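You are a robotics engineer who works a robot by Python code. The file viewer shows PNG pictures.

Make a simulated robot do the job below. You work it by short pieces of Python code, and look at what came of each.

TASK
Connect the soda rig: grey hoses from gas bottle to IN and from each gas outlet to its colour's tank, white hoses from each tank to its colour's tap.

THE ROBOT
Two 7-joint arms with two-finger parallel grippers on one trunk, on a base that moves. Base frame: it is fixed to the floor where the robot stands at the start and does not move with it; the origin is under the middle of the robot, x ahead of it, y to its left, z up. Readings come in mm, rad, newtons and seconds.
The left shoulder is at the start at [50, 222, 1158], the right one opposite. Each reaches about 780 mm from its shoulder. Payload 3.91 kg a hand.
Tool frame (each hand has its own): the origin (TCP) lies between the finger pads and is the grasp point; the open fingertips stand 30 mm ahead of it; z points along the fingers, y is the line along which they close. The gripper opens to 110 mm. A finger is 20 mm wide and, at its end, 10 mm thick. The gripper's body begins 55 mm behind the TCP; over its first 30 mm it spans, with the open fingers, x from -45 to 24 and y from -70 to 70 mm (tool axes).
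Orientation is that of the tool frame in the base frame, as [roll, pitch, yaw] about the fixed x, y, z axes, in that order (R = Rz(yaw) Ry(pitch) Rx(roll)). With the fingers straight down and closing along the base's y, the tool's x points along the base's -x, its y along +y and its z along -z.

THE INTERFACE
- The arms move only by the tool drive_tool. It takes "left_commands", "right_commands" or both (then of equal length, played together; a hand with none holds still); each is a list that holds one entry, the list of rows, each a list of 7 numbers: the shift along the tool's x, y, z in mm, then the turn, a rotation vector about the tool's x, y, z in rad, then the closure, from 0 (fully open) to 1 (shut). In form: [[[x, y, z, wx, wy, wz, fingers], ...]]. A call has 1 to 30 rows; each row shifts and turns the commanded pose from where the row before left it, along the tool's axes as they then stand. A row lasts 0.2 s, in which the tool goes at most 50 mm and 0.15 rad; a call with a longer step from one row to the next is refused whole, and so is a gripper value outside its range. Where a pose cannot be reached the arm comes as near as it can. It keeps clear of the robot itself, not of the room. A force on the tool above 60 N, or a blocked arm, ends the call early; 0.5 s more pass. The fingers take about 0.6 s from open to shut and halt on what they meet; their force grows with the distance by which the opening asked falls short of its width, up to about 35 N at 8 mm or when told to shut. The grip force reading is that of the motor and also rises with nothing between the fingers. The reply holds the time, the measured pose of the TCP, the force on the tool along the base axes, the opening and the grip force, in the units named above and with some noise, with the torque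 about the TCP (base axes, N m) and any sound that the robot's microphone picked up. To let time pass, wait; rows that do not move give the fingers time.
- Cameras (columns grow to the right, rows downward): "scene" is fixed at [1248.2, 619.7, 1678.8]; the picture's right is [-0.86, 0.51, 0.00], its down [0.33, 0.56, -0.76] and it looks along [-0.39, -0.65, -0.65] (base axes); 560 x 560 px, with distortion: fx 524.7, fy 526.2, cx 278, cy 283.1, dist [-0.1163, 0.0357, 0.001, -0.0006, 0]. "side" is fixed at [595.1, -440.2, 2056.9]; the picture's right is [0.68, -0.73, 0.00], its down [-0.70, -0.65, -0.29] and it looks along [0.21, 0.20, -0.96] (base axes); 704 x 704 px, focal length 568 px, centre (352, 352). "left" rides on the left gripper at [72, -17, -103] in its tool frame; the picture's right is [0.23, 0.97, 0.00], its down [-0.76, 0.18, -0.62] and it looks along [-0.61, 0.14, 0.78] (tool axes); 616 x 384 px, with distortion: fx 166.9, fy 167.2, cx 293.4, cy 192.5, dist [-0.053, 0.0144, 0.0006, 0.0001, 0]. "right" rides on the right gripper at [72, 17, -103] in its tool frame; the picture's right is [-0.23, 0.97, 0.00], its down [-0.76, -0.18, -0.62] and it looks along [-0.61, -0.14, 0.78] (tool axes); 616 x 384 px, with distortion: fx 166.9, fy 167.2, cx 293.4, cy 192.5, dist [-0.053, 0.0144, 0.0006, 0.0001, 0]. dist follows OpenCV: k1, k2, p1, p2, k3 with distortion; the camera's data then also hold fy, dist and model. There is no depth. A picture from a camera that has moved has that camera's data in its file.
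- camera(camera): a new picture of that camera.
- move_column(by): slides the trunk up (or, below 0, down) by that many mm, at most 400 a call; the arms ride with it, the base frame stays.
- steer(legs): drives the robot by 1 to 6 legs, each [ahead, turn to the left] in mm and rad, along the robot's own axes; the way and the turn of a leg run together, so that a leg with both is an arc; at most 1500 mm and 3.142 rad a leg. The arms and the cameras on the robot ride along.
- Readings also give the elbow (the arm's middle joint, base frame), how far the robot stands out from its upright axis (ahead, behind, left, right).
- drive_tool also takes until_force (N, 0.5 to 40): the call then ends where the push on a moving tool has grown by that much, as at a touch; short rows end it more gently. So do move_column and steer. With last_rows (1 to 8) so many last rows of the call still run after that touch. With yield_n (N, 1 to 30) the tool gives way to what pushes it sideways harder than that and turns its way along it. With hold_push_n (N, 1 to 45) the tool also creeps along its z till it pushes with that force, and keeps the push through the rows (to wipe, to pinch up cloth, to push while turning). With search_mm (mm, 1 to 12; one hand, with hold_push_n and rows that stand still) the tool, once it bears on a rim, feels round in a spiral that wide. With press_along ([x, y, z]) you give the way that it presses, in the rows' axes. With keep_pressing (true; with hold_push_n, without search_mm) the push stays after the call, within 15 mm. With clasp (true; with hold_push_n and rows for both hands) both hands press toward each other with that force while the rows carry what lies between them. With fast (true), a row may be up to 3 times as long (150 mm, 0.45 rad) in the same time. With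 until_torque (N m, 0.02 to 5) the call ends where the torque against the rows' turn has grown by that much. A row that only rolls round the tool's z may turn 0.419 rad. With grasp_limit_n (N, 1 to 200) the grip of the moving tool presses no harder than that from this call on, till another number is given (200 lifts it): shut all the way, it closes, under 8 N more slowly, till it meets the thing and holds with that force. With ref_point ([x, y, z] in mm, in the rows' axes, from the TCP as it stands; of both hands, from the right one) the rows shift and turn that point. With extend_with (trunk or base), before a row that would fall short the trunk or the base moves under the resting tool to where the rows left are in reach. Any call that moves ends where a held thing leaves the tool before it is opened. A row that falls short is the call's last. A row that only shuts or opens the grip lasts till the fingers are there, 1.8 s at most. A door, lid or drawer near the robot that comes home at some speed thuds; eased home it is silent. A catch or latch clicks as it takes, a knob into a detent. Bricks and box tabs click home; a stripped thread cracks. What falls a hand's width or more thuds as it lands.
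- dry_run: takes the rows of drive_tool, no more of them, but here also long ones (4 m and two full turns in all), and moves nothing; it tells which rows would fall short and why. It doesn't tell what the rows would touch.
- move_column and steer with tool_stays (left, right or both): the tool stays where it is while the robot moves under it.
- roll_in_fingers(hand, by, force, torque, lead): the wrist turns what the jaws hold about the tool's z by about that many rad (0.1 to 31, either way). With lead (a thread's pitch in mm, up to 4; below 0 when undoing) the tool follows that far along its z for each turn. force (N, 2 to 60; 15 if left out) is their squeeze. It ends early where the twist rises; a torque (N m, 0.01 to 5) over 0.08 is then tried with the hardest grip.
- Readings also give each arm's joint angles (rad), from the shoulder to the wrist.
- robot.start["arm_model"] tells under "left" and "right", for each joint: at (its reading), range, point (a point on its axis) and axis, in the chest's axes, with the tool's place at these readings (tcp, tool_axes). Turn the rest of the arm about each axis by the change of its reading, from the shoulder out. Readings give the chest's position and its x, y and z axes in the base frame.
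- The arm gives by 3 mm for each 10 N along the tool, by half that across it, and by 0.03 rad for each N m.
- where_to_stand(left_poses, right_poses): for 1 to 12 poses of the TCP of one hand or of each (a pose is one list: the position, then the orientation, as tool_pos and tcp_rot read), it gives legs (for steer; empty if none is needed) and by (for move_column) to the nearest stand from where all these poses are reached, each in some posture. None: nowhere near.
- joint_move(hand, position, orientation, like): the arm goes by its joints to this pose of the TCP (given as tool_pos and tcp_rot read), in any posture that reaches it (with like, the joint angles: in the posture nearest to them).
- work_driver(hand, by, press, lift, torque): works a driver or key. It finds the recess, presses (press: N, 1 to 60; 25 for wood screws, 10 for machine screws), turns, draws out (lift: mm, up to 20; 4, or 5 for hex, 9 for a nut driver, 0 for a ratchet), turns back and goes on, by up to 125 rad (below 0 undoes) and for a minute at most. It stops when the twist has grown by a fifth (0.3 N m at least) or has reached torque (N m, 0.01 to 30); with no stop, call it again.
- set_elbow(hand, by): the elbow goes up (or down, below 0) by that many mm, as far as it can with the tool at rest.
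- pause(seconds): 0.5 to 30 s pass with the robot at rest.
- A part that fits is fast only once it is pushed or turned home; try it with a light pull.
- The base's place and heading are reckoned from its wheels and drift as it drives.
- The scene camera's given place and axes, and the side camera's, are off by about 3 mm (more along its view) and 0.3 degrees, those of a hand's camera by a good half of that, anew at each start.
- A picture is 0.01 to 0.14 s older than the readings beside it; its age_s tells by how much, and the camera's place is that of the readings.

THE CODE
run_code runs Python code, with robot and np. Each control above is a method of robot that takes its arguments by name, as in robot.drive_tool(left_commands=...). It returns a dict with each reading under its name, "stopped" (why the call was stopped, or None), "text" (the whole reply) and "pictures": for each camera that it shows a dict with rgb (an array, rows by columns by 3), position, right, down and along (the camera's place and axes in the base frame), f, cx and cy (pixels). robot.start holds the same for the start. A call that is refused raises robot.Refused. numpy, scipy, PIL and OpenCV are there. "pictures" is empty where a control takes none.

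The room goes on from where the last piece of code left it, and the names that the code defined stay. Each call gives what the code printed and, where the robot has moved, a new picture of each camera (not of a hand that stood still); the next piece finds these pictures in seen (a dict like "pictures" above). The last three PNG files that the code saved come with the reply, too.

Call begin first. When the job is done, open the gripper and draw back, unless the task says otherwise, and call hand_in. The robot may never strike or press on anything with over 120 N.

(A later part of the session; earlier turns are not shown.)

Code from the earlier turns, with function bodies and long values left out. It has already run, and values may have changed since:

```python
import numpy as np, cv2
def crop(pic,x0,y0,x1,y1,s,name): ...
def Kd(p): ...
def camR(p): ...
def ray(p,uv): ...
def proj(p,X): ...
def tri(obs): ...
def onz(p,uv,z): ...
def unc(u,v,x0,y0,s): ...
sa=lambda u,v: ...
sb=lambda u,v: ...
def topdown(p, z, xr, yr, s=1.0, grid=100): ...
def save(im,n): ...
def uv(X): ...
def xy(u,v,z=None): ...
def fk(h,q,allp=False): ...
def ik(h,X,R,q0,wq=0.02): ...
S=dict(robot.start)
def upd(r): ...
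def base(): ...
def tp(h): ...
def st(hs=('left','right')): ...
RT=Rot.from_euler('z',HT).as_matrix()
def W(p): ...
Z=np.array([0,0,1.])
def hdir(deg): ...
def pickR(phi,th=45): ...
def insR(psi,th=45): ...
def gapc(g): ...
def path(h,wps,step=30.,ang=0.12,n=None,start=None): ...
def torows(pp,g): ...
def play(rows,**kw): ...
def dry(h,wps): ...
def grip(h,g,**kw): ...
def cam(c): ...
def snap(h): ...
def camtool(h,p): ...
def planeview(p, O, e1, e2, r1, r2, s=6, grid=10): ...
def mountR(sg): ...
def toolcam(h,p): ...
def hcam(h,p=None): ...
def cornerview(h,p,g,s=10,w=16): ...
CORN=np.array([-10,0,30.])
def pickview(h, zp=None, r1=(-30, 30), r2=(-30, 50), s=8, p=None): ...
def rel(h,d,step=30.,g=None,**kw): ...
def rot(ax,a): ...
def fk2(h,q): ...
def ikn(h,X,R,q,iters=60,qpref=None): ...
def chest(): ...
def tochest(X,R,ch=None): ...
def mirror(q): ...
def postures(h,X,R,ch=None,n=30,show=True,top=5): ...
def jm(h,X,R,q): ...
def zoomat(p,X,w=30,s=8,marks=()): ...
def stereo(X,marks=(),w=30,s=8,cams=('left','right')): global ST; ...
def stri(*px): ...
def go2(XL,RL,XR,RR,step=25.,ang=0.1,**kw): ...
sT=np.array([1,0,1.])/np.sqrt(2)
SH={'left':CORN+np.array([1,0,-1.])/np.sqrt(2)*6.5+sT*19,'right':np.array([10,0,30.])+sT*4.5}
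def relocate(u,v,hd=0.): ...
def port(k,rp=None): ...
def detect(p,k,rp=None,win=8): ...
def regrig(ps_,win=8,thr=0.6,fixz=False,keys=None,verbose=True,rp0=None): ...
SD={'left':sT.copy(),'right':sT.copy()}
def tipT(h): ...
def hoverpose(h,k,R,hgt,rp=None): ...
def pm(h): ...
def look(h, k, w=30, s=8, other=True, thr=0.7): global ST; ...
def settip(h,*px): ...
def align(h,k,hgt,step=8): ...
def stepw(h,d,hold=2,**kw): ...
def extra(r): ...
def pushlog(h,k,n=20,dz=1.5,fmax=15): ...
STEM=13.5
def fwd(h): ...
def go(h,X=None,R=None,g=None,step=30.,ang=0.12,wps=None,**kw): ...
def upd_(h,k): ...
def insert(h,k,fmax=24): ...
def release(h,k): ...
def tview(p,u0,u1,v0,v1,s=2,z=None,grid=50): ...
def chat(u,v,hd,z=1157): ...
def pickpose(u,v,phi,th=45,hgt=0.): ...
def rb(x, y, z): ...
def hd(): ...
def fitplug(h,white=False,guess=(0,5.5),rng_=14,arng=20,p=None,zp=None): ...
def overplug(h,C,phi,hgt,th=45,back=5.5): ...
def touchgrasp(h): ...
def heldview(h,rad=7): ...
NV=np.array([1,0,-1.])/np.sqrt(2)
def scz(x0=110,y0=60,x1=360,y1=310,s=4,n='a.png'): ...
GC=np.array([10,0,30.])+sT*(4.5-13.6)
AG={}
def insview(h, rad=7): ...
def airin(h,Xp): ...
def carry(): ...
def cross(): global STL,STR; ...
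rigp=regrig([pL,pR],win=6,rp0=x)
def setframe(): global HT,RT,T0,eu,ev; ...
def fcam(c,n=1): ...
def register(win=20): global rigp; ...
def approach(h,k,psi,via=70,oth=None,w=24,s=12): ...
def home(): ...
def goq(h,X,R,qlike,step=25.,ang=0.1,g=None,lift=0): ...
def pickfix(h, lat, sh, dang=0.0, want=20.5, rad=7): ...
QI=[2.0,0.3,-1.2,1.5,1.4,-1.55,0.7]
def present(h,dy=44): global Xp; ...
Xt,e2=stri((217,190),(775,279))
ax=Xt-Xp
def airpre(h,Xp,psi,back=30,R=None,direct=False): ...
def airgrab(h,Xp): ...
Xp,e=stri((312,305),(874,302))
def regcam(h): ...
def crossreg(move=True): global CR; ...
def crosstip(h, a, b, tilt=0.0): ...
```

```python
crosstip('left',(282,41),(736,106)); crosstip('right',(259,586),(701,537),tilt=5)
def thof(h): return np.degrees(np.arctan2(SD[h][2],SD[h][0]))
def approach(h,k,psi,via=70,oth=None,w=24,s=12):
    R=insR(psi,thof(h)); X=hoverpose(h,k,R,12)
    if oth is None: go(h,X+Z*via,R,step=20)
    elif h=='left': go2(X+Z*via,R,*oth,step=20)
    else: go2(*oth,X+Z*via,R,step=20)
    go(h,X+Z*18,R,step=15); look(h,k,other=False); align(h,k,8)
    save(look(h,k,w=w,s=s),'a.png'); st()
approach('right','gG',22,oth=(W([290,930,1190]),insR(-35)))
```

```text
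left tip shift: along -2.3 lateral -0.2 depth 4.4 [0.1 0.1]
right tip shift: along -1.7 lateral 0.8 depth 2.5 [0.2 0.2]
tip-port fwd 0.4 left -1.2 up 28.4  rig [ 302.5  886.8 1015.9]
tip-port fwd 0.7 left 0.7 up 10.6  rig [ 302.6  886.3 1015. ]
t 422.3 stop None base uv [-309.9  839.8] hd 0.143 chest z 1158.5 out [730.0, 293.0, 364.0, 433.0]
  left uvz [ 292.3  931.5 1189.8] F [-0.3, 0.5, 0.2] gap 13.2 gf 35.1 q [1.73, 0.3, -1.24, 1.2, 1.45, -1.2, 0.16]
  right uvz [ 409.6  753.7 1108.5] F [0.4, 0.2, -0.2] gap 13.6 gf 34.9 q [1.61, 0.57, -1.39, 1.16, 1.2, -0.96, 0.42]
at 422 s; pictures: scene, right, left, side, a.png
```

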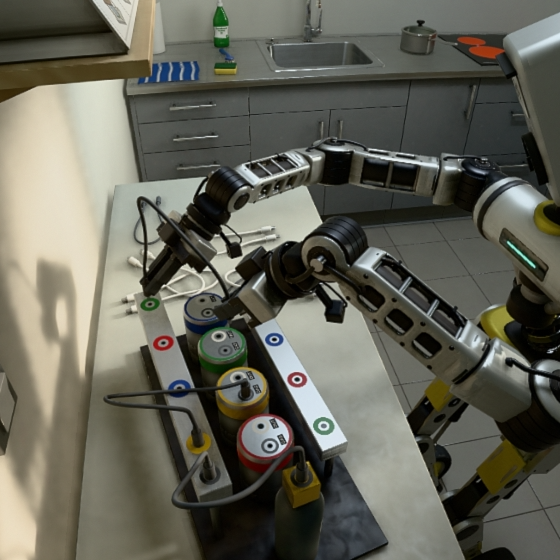

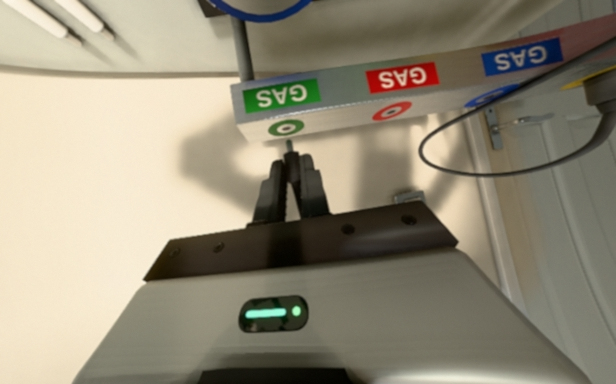

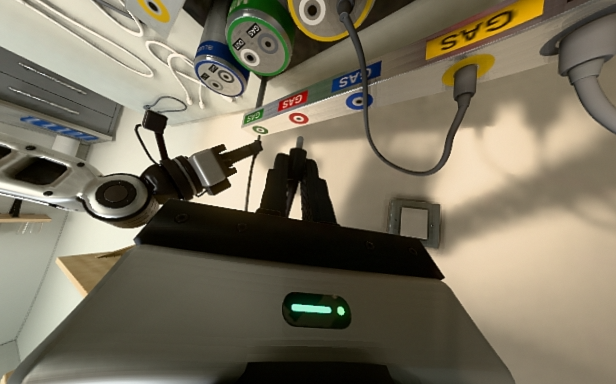

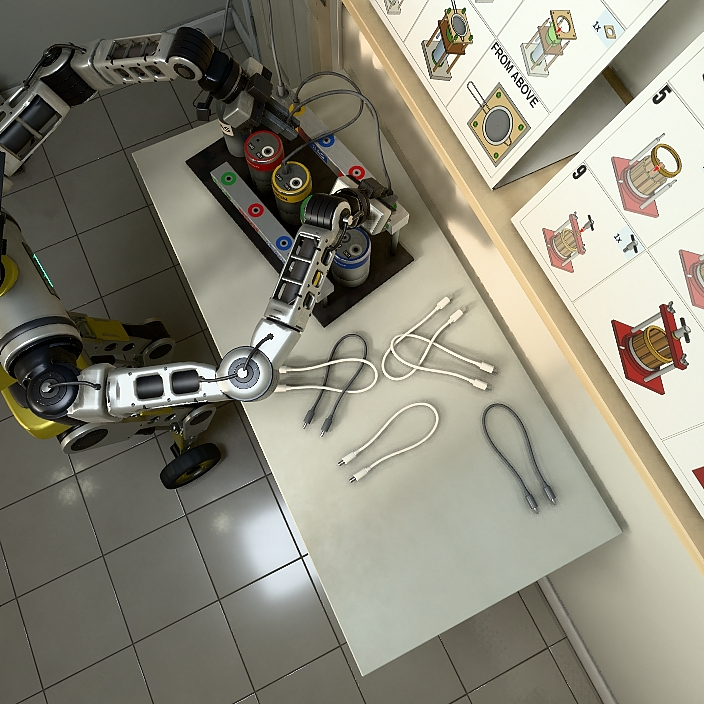

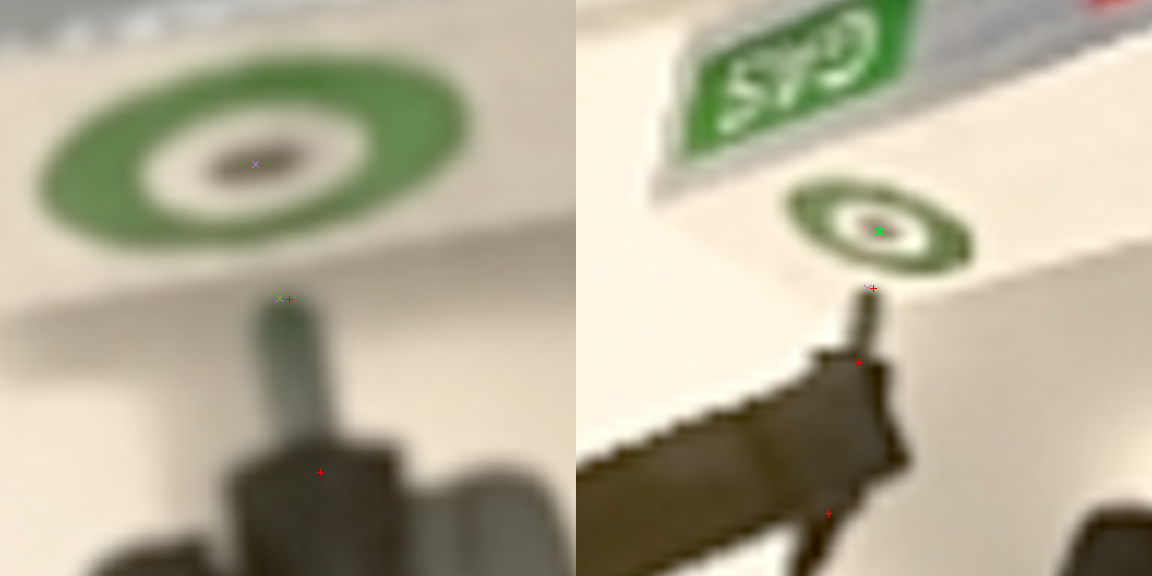

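```python
def finish(h,k):
    align(h,k,5,step=4); look(h,k,other=False); align(h,k,3.5,step=3)
    ok=insert(h,k)
    if ok: release(h,k)
    else: save(look(h,k,w=24,s=12),'a.png')
    return ok
if finish('right','gG'):
    go('right',W([300,700,1170]),insR(30),step=20)
    approach('left','Gg',-3,oth=(W([290,690,1130]),insR(55)))
```

```text
tip-port fwd -0.6 left -0.1 up 3.7  rig [ 301.8  886.2 1015.8]
2:-0 1:0 -0:0 -2:1 -3:3 -3:4 -4:4 -7:4 -7:5 -8:6 -8:6 -8:8 -8:12 -9:11 -8:13 -8:15 -12:13['heard: snap'] -12:13 -12:15
pull -12:11 -12:6 -12:5 -13:3 -13:1 -13:-2 -13:-4 -12:-5 HOLDS
F [0.1, 0.4, 0.4]
tip-port fwd -0.8 left -0.5 up 29.7  rig [ 301.4  888.6 1015.3]
tip-port fwd 0.7 left -0.6 up 7.1  rig [ 300.8  888.4 1016.7]
t 451.3 stop None base uv [-309.9  839.8] hd 0.143 chest z 1158.1 out [635.0, 293.0, 293.0, 523.0]
  left uvz [ 298.9  857.3 1067.8] F [-0.5, -0.1, -0.1] gap 13.2 gf 35.1 q [1.62, 0.03, -1.5, 1.22, 0.92, -1.24, 1.08]
  right uvz [ 290.   690.7 1130.6] F [0.2, 0.5, -0.4] gap 30.6 gf 0.1 q [1.54, 0.96, -1.17, 1.51, 1.74, -1.18, -0.28]
at 451 s; pictures: scene, right, left, side, a.png
```

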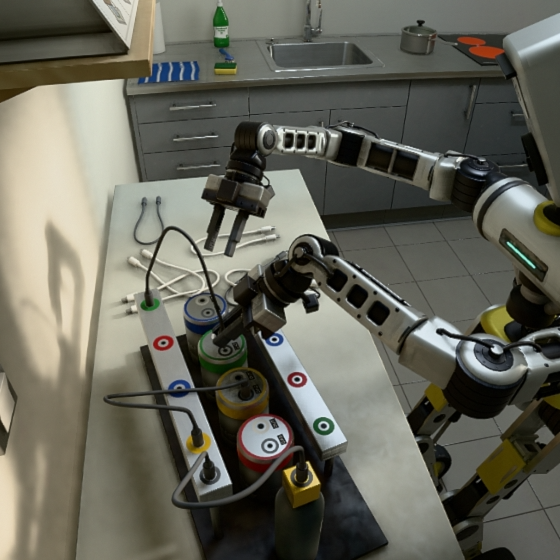

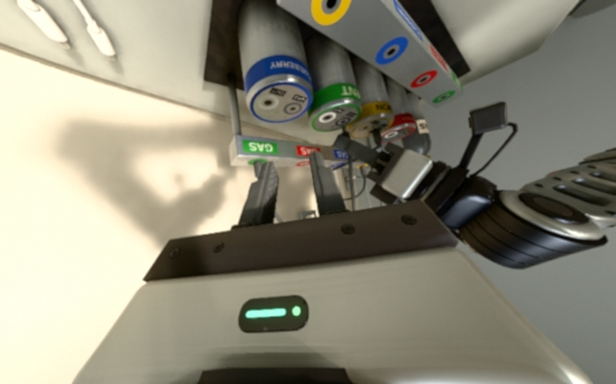

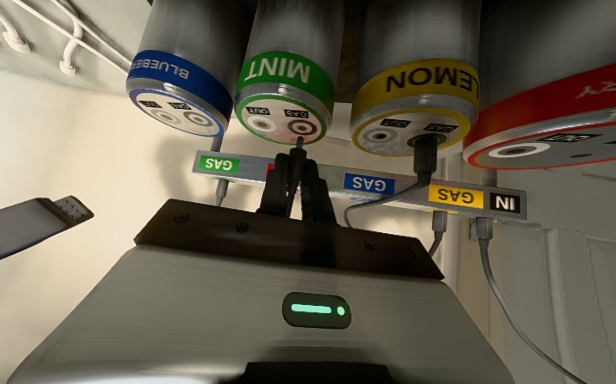

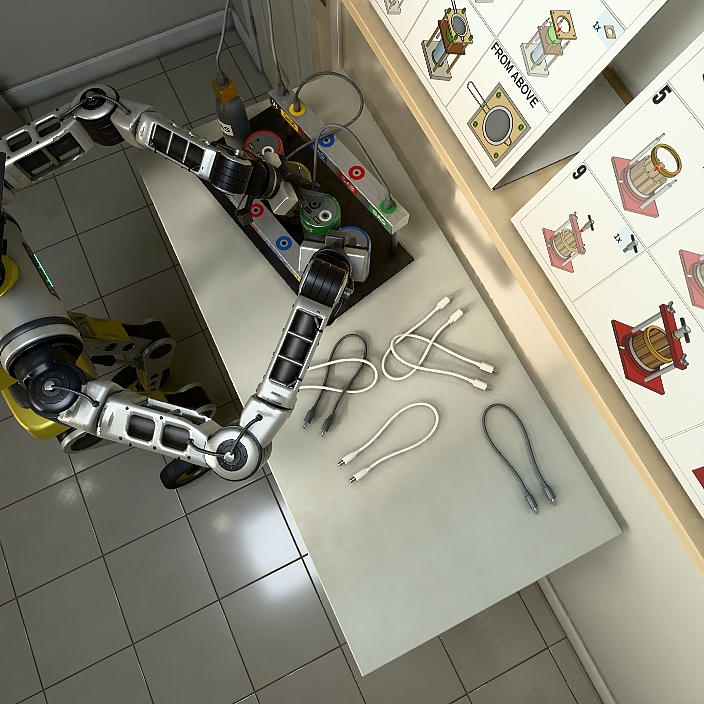

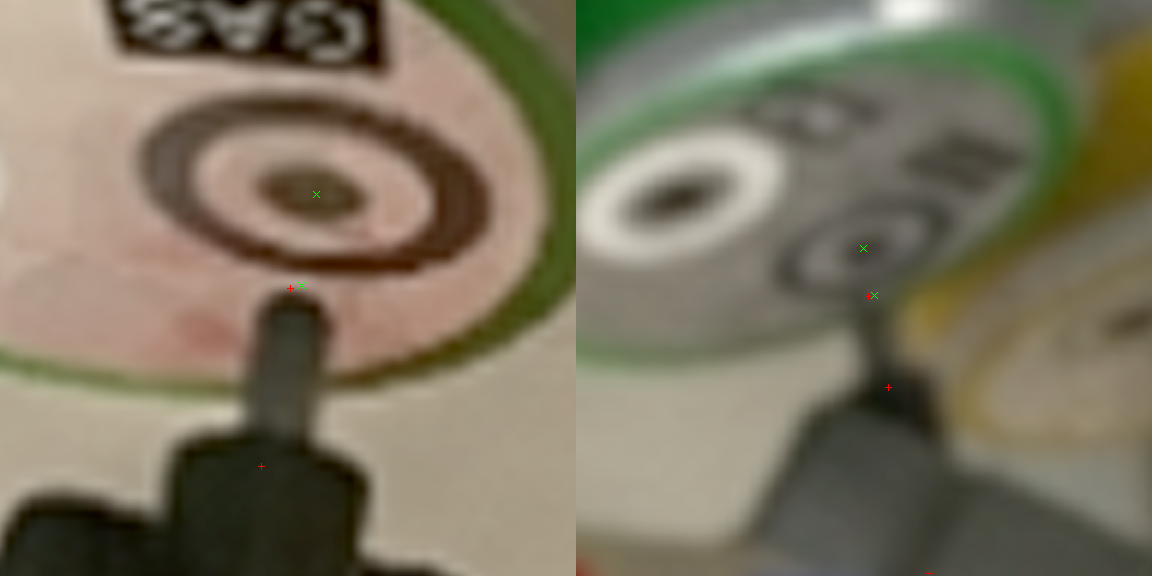

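```python
SH['left']=SH['left']+np.array([0,0.6,0])
if finish('left','Gg'):
    rel('left',-fwd('left')*60+Z*50); rel('right',-fwd('right')*40+Z*60)
    go2(rb(470,140,1250),insR(hd()-15),rb(470,-140,1250),insR(hd()+15),step=25)
    pd=fcam('side',3); crop(pd,230,40,430,300,4,'a.png')
```

```text
tip-port fwd -0.4 left -0.2 up 5.9  rig [ 301.8  888.1 1014.3]
-0:-0 -2:1 -2:3 -3:3 -2:5 -6:4 -6:5 -8:7 -8:8 -8:10 -8:12 -8:13 -11:9['heard: snap'] -12:11 -12:14
pull -12:8 -12:4 -12:2 -12:1 -12:-1 -12:-2 -12:-4 -12:-7 HOLDS
F [0.6, 0.6, 0.2]
at 477 s; pictures: scene, right, left, side, a.png
```

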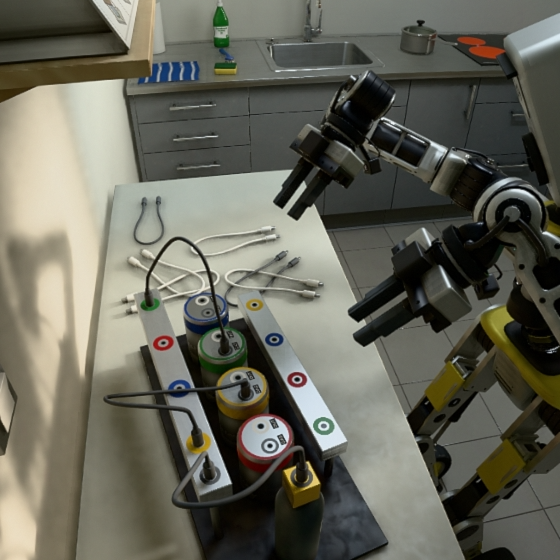

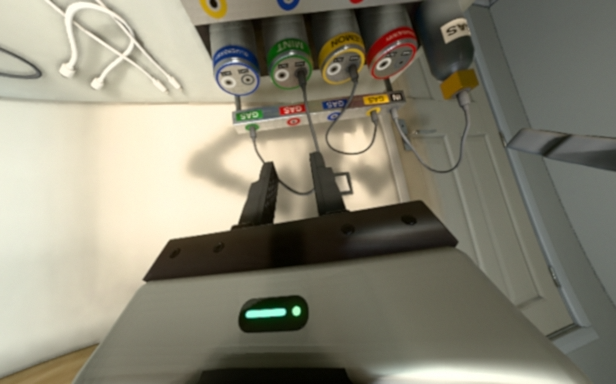

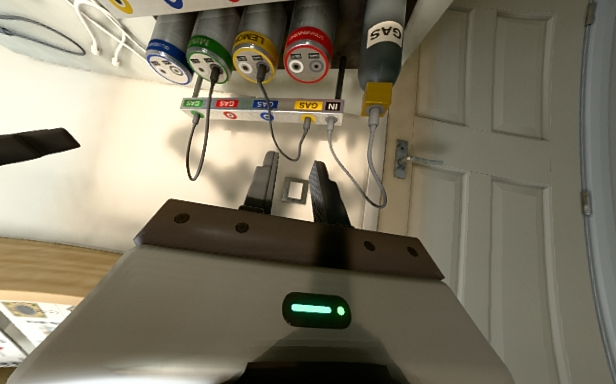

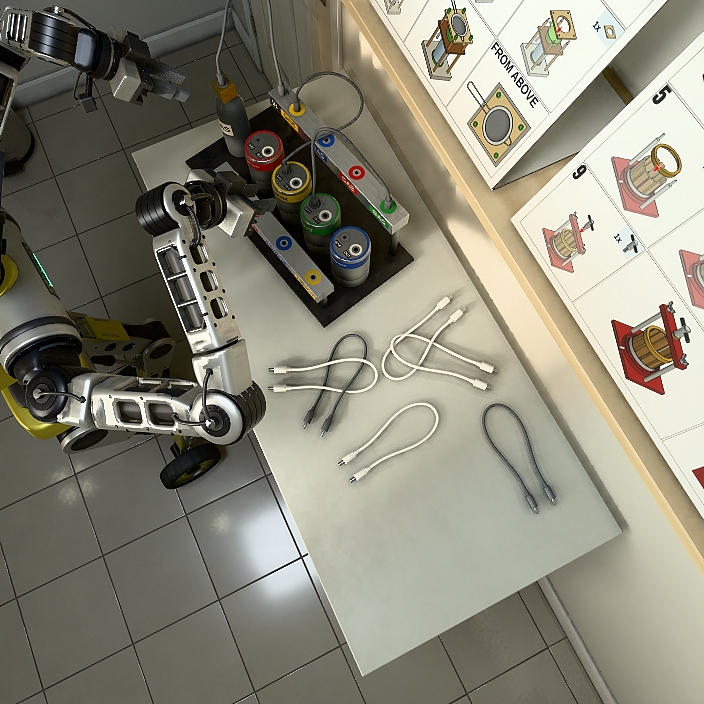

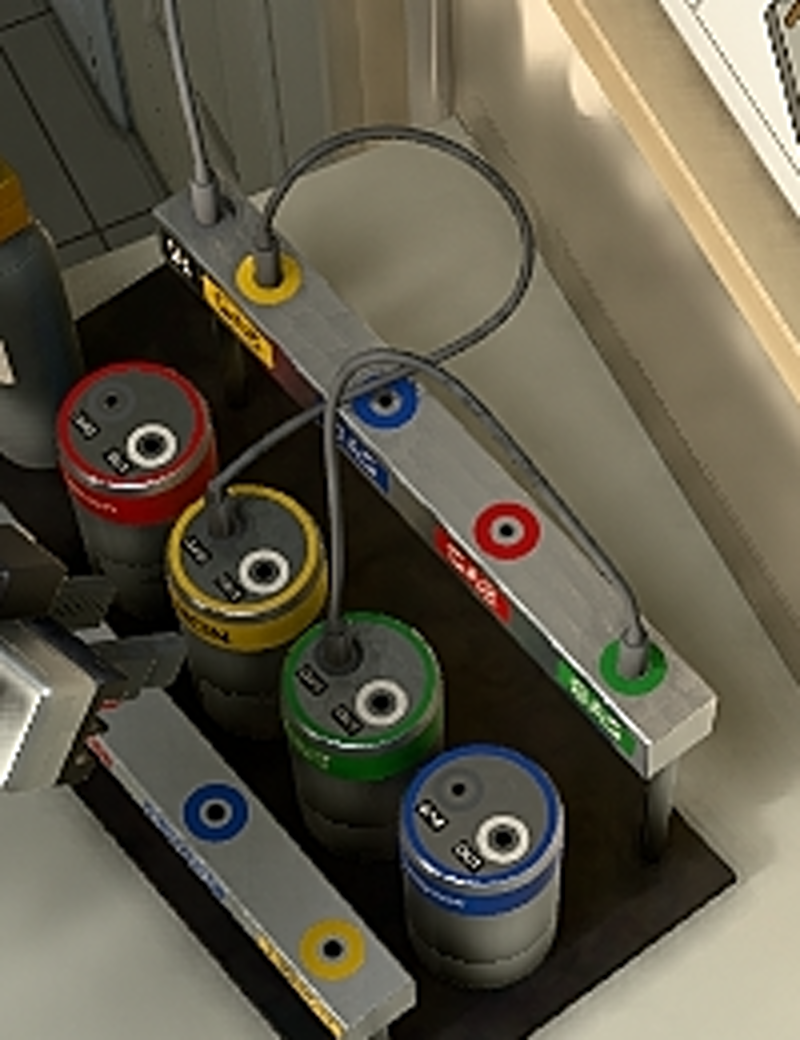

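```python
for nm,h,pk,b in [('G5','left',(441,131,-91),(-310,250,-55)),('G5','left',(441,131,-91),(-310,200,-65)),('G5','left',(441,131,-91),(-310,150,-45))]:
    print(nm,h,b); postures(h,*pickpose(*pk),ch=chat(*b),top=6)
print(S['trunk travel left (down, up)'])
```

```text
G5 left (-310, 250, -55)
  marg 0.74 [0.9, 1.17, -0.89, 0.77, -1.01, 1.14, -1.33] elbow [ 183.2  401.2 1086.4]
  marg 0.74 [0.87, 1.16, -0.82, 0.77, -1.05, 1.15, -1.32] elbow [ 182.4  400.7 1082.7]
  marg 0.74 [1.01, 1.2, -1.12, 0.77, -0.87, 1.1, -1.36] elbow [ 185.8  401.8 1098.5]
  marg 0.74 [1.02, 1.2, -1.14, 0.77, -0.86, 1.1, -1.36] elbow [ 186.   401.8 1099.4]
  marg 0.74 [0.85, 1.16, -0.78, 0.77, -1.08, 1.17, -1.31] elbow [ 181.7  400.2 1079.9]
  marg 0.74 [0.79, 1.13, -0.62, 0.77, -1.19, 1.2, -1.29] elbow [ 179.6  397.8 1070.6]
G5 left (-310, 200, -65)
  marg 0.87 [0.6, 1.59, -1.16, 0.9, -0.31, 1.04, -1.65] elbow [ 188.2  362.5 1151.8]
  marg 0.87 [0.66, 1.59, -1.22, 0.9, -0.31, 1.04, -1.65] elbow [ 188.1  362.7 1151.5]
  marg 0.87 [0.75, 1.59, -1.3, 0.9, -0.31, 1.04, -1.64] elbow [ 188.   362.9 1151. ]
  marg 0.87 [0.05, 1.61, -0.65, 0.9, -0.25, 1.03, -1.67] elbow [ 189.3  359.9 1156. ]
  marg 0.87 [0.87, 1.59, -1.42, 0.9, -0.32, 1.04, -1.64] elbow [ 187.8  363.2 1150.5]
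  marg 0.87 [0.96, 1.59, -1.51, 0.9, -0.33, 1.04, -1.64] elbow [ 187.7  363.5 1150.1]
G5 left (-310, 150, -45)
  marg 0.54 [1.14, 1.06, -1.2, 0.57, -0.88, 1.26, -1.52] elbow [ 165.8  342.  1095.5]
  marg 0.54 [1.2, 1.07, -1.36, 0.57, -0.76, 1.24, -1.54] elbow [ 167.2  342.  1102.4]
  marg 0.54 [1.22, 1.07, -1.4, 0.57, -0.73, 1.24, -1.55] elbow [ 167.6  341.8 1104.3]
  marg 0.54 [0.99, 1.01, -0.76, 0.57, -1.2, 1.34, -1.47] elbow [ 161.9  337.5 1075.8]
  marg 0.54 [0.98, 1.0, -0.72, 0.57, -1.23, 1.35, -1.47] elbow [ 161.5  336.8 1074. ]
  marg 0.54 [0.94, 0.97, -0.56, 0.57, -1.36, 1.39, -1.46] elbow [ 160.1  332.9 1066.7]
[-401.0, 82.0]
at 477 s; pictures: none, as the robot has not moved
```

```python
relocate(-318,240,np.radians(-55)); st()
X,R=pickpose(441,131,-91,hgt=25)
goq('left',X+Z*130+hdir(180)*30,R,[1.0,1.2,-1.1,0.8,2.2,-1.1,1.8],g=gapc(34)); go('left',X,R,step=20); st(['left'])
save(pickview('left',r1=(-50,50),r2=(-35,60),s=6),'a.png')
```

```text
t 486.3 stop None base uv [-313.   252.3] hd -0.95 chest z 1159.7 out [504.0, 293.0, 476.0, 484.0]
  left uvz [  70.8  -50.4 1248.9] F [0.3, 0.0, -0.5] gap 30.5 gf 0.1 q [1.86, 0.73, -1.1, 1.9, 1.37, -1.64, 0.88]
  right uvz [-157.9 -212.7 1250.3] F [-0.1, 0.9, 0.2] gap 30.6 gf 0.1 q [1.91, 0.77, -1.17, 1.91, 1.41, -1.6, 0.88]
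t 495.5 stop None base uv [-313.   252.3] hd -0.95 chest z 1159.9 out [560.0, 293.0, 692.0, 485.0]
  left uvz [441.6 150.6 935.4] F [0.1, -0.1, 1.2] gap 34.5 gf 0.1 q [1.04, 1.19, -1.03, 0.78, 2.16, -1.15, 1.85]
at 495 s; pictures: scene, right, left, side, a.png
```

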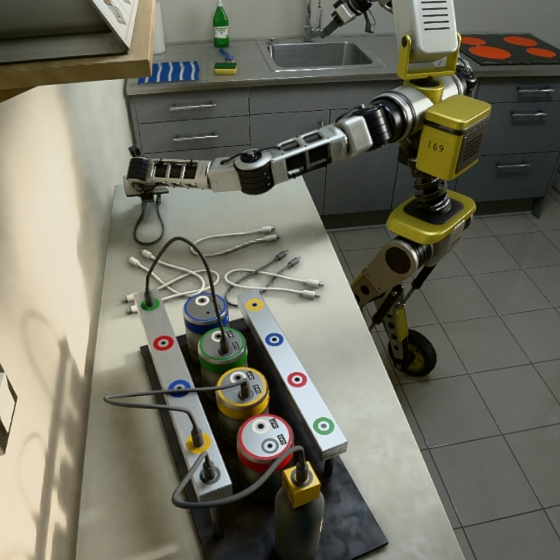

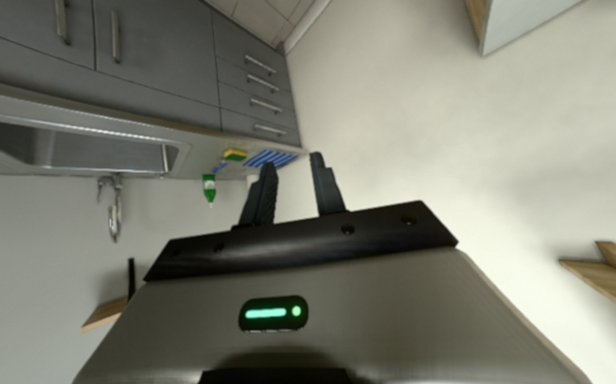

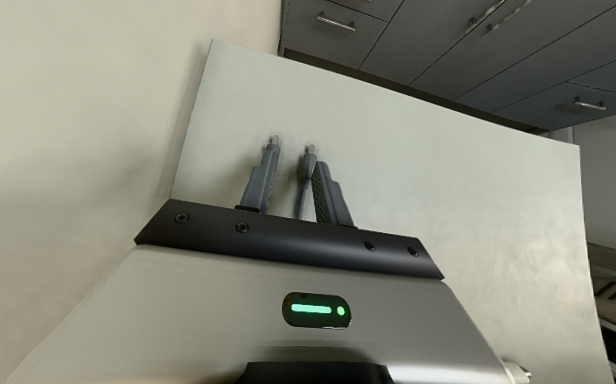

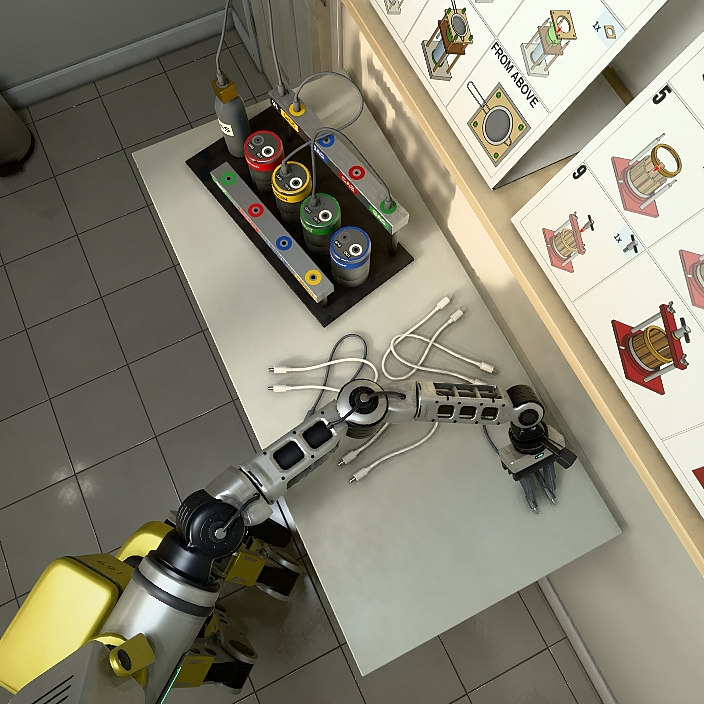

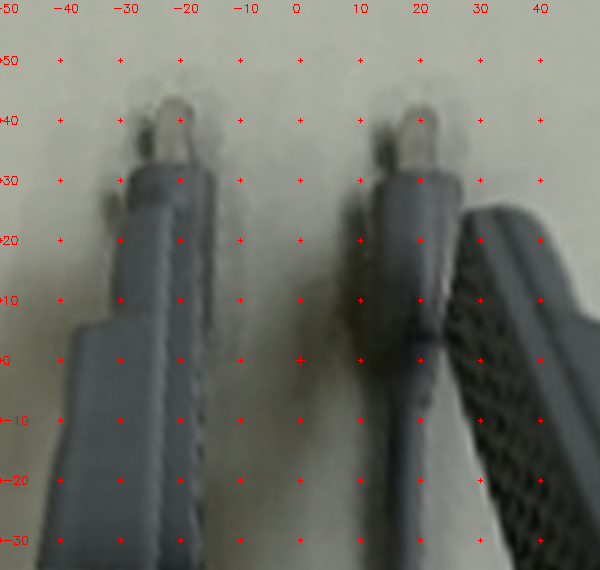

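```python
pickfix('left',19.5,31.7,dang=-1.5)
```

```text
touch corner z 881.0 [0.1, 0.3, 0.0]
gap 13.3 [-1.0, 1.1, 0.3]
at 502 s; pictures: scene, left, side, a.png
```

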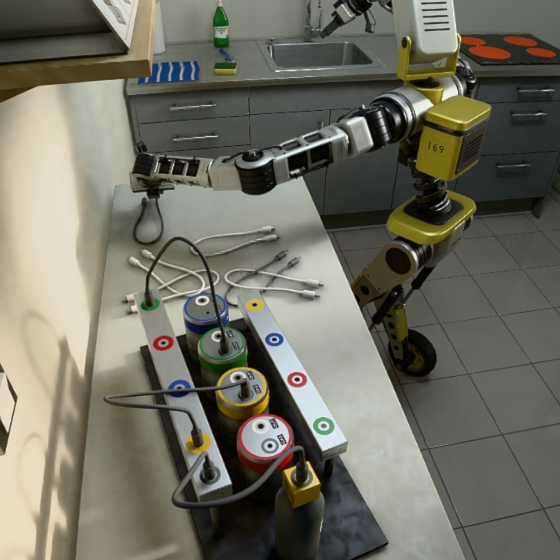

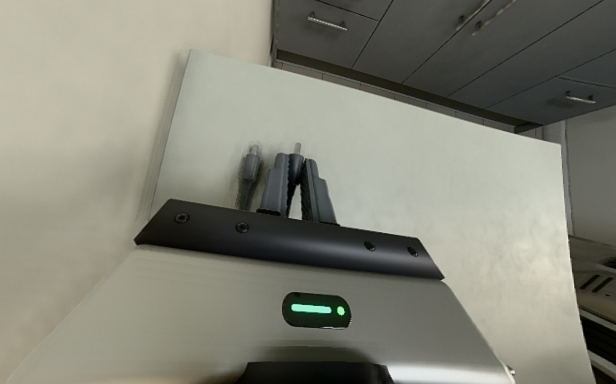

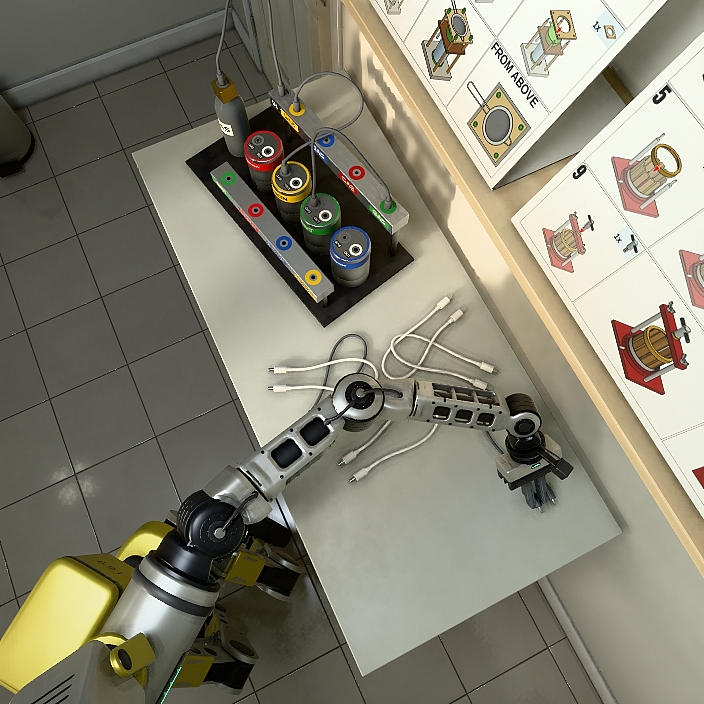

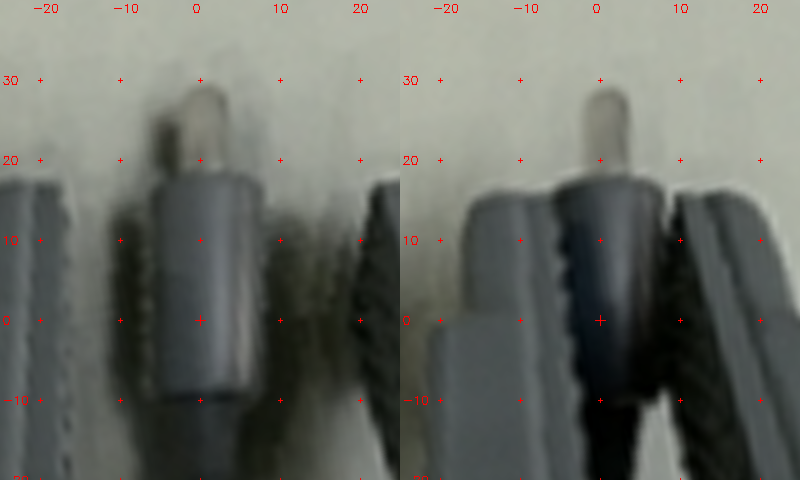

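```python
def regrip(h,back,rad=7):
    rel(h,-Z*29.5,step=8); grip(h,gapc(26+2*(rad-7))); X,R=tp(h); sd=R@sT; sd[2]=0
    rel(h,Z*3-sd*back,step=5); touchgrasp(h); rel(h,Z*30,step=10); save(heldview(h,rad),'b.png')
regrip('left',3)
X,R=tp('left')
go('left',wps=[(W([390,140,1100]),R),(W([270,130,1300]),R)],step=14); st(['left'])
```

```text
touch corner z 879.9 [0.0, -0.1, 0.3]
gap 13.6 [-0.2, 0.4, 0.1]
t 515.6 stop None base uv [-313.   252.3] hd -0.95 chest z 1158.1 out [503.0, 293.0, 557.0, 484.0]
  left uvz [ 272.3  131.2 1299.8] F [-0.6, 0.7, -0.9] gap 13.6 gf 35.4 q [1.83, 1.21, -0.86, 1.38, 1.82, -1.79, 2.85]
at 516 s; pictures: scene, left, side, b.png
```

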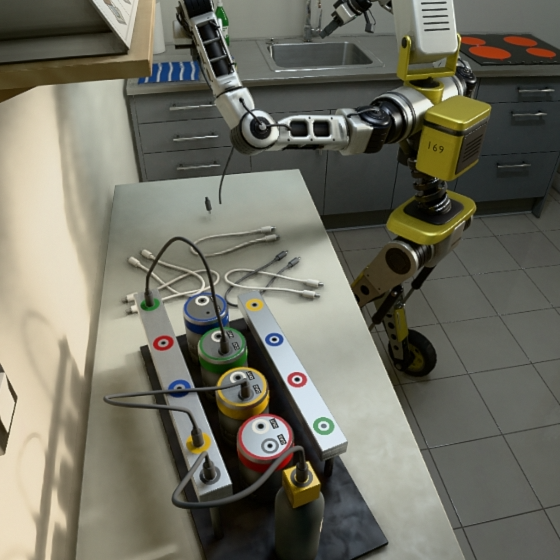

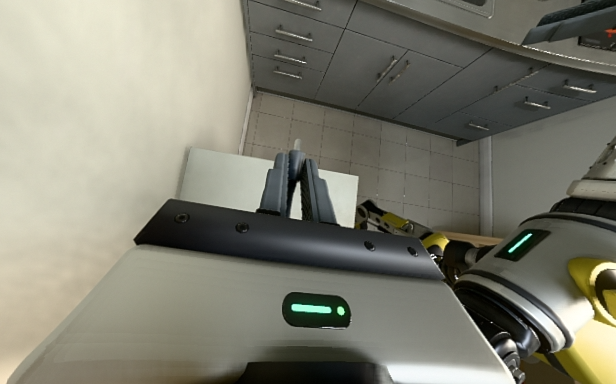

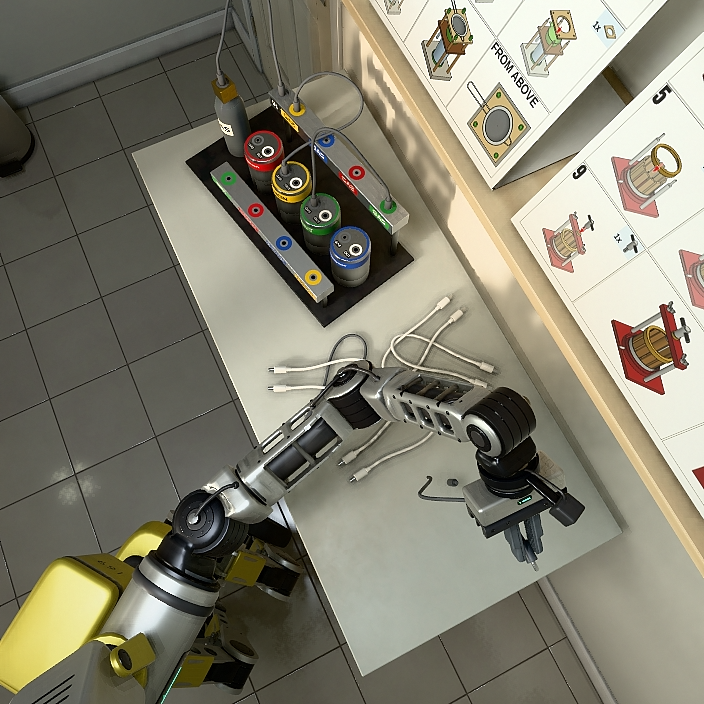

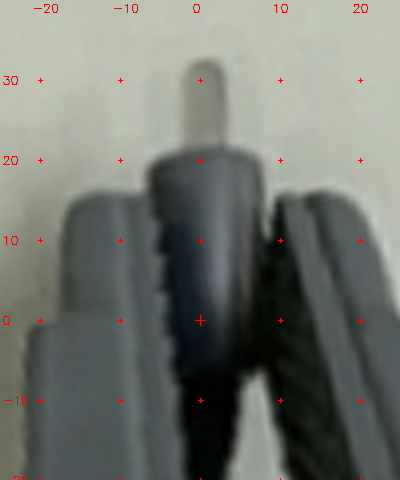

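```python
a=cv2.resize(seen['scene']['rgb'][140:240,180:260],None,fx=5,fy=5,interpolation=cv2.INTER_CUBIC)
r=upd(robot.pause(seconds=3)); print(extra(r))
b=cv2.resize(cam('scene')['rgb'][140:240,180:260],None,fx=5,fy=5,interpolation=cv2.INTER_CUBIC)
c=cv2.resize(cam('side')['rgb'][440:540,400:480],None,fx=5,fy=5,interpolation=cv2.INTER_CUBIC)
save(np.hstack([a,b,c]),'a.png')
```

```text
[]
at 523 s; pictures: scene, side, a.png
```

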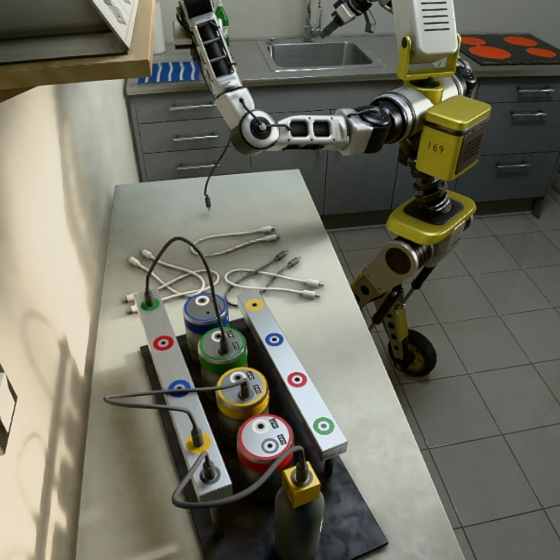

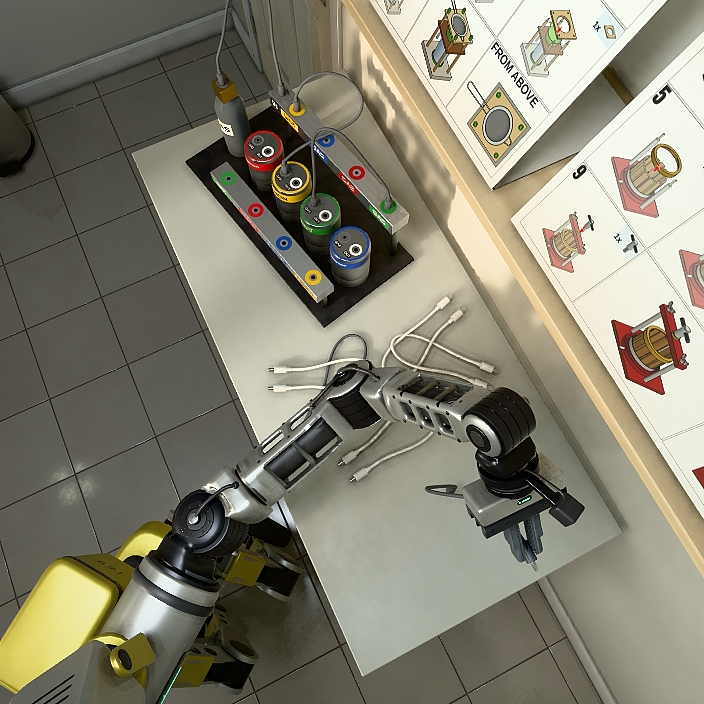

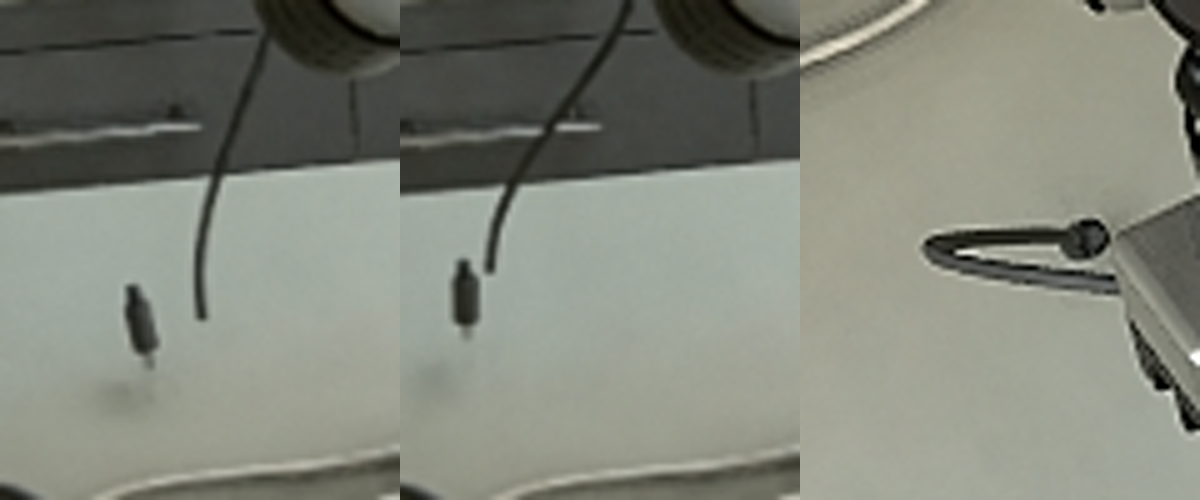

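```python
SH['left']=CORN+NV*6.5+sT*19.7+np.array([0,0.5,0]); SD['left']=sT.copy()
goq('left',W([150,170,1320]),insR(-45),[1.8,1.1,-1.0,1.7,1.6,-1.6,0.8],step=20,ang=0.08); st(['left'])
r=upd(robot.steer(legs=[[0,float(np.radians(-hd()))]],tool_stays='left')); print(r['stopped'],extra(r))
def present(h,dy=44,psi=25,x=454):
    global Xp
    sg=1 if h=='right' else -1; o='left' if h=='right' else 'right'
    goq(h,rb(x,sg*dy,1320),insR(hd()+sg*psi),QI,step=15,ang=0.06)
    go(o,rb(470,sg*230,1060),insR(hd()-sg*25),g=gapc(50)); upd(robot.pause(seconds=12)); st()
present('left',20)
```

```text
t 533.9 stop None base uv [-313.   252.3] hd -0.95 chest z 1156.7 out [503.0, 293.0, 562.0, 484.0]
  left uvz [ 149.6  172.1 1322.6] F [-0.4, 0.8, -0.8] gap 13.6 gf 34.6 q [2.36, 1.22, -1.22, 2.01, 1.66, -1.98, 0.92]
None []
t 558.8 stop None base uv [-312.1  251.6] hd 0.0 chest z 1160.9 out [509.0, 293.0, 357.0, 566.0]
  left uvz [ 141.3  231.8 1321.3] F [-0.3, -0.7, -1.1] gap 13.6 gf 34.5 q [2.18, 0.3, -1.31, 1.54, 1.55, -1.5, 0.9]
  right uvz [ 156.4   22.  1059.8] F [0.6, 0.2, -0.4] gap 50.5 gf 0.1 q [1.41, 1.27, -1.26, 2.18, 1.23, -1.04, 0.56]
at 559 s; pictures: scene, right, left, side
```

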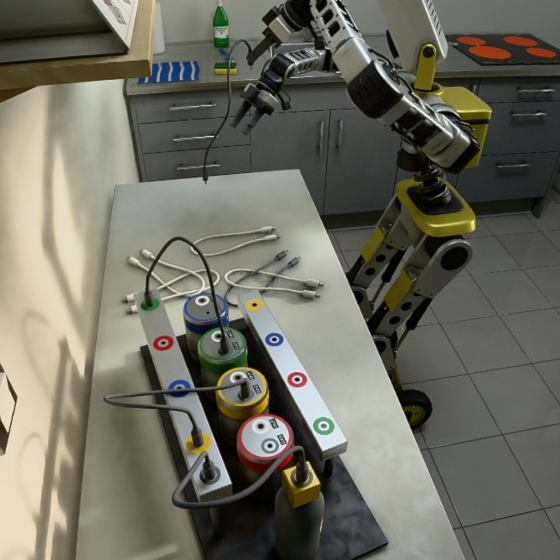

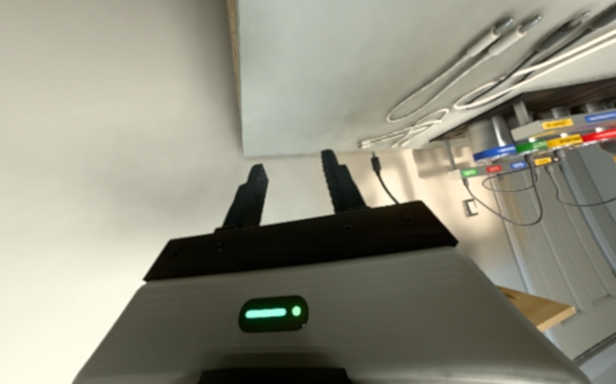

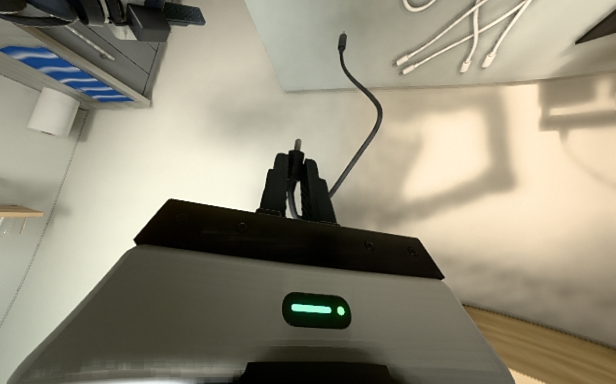

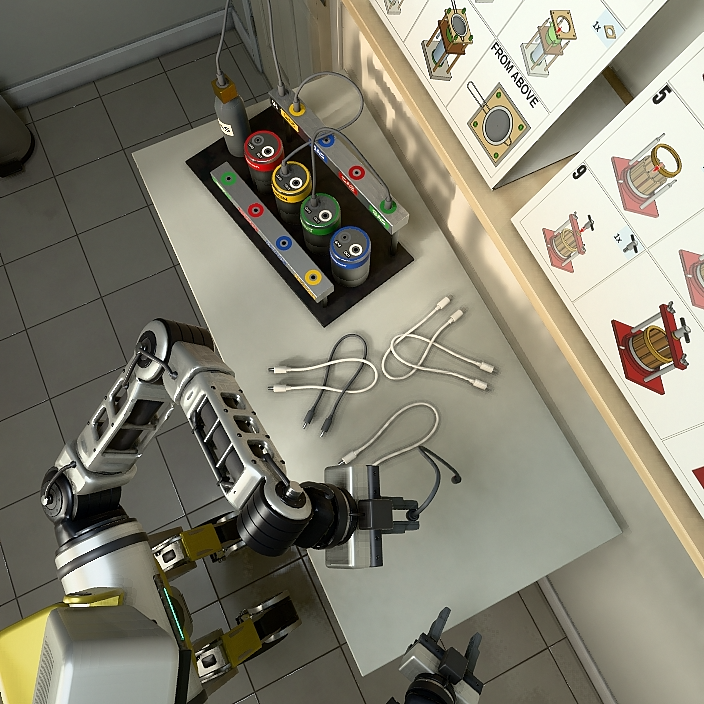

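```python
def hang(h,pl,pr,psi=None,back=38):
    global Xp
    Xp,e=tri([(hcam('left'),pl),(hcam('right'),pr)]);print(uv(Xp),np.round(e,1))
    airpre(h,Xp,hd()+(25 if h=='right' else -25) if psi is None else psi,back); st([h])
hang('right',(342.5,43),(376,164))
```

```text
[ 289.4  235.  1013.3] [0.4 0.4]
t 562.3 stop None base uv [-312.1  251.6] hd 0.0 chest z 1159.0 out [596.0, 293.0, 356.0, 420.0]
  right uvz [ 241.8  212.9 1033.9] F [-0.1, 0.2, 0.4] gap 50.5 gf 0.1 q [1.44, 0.53, -1.38, 1.76, 0.92, -1.17, 0.86]
at 563 s; pictures: scene, right, side, a.png
```

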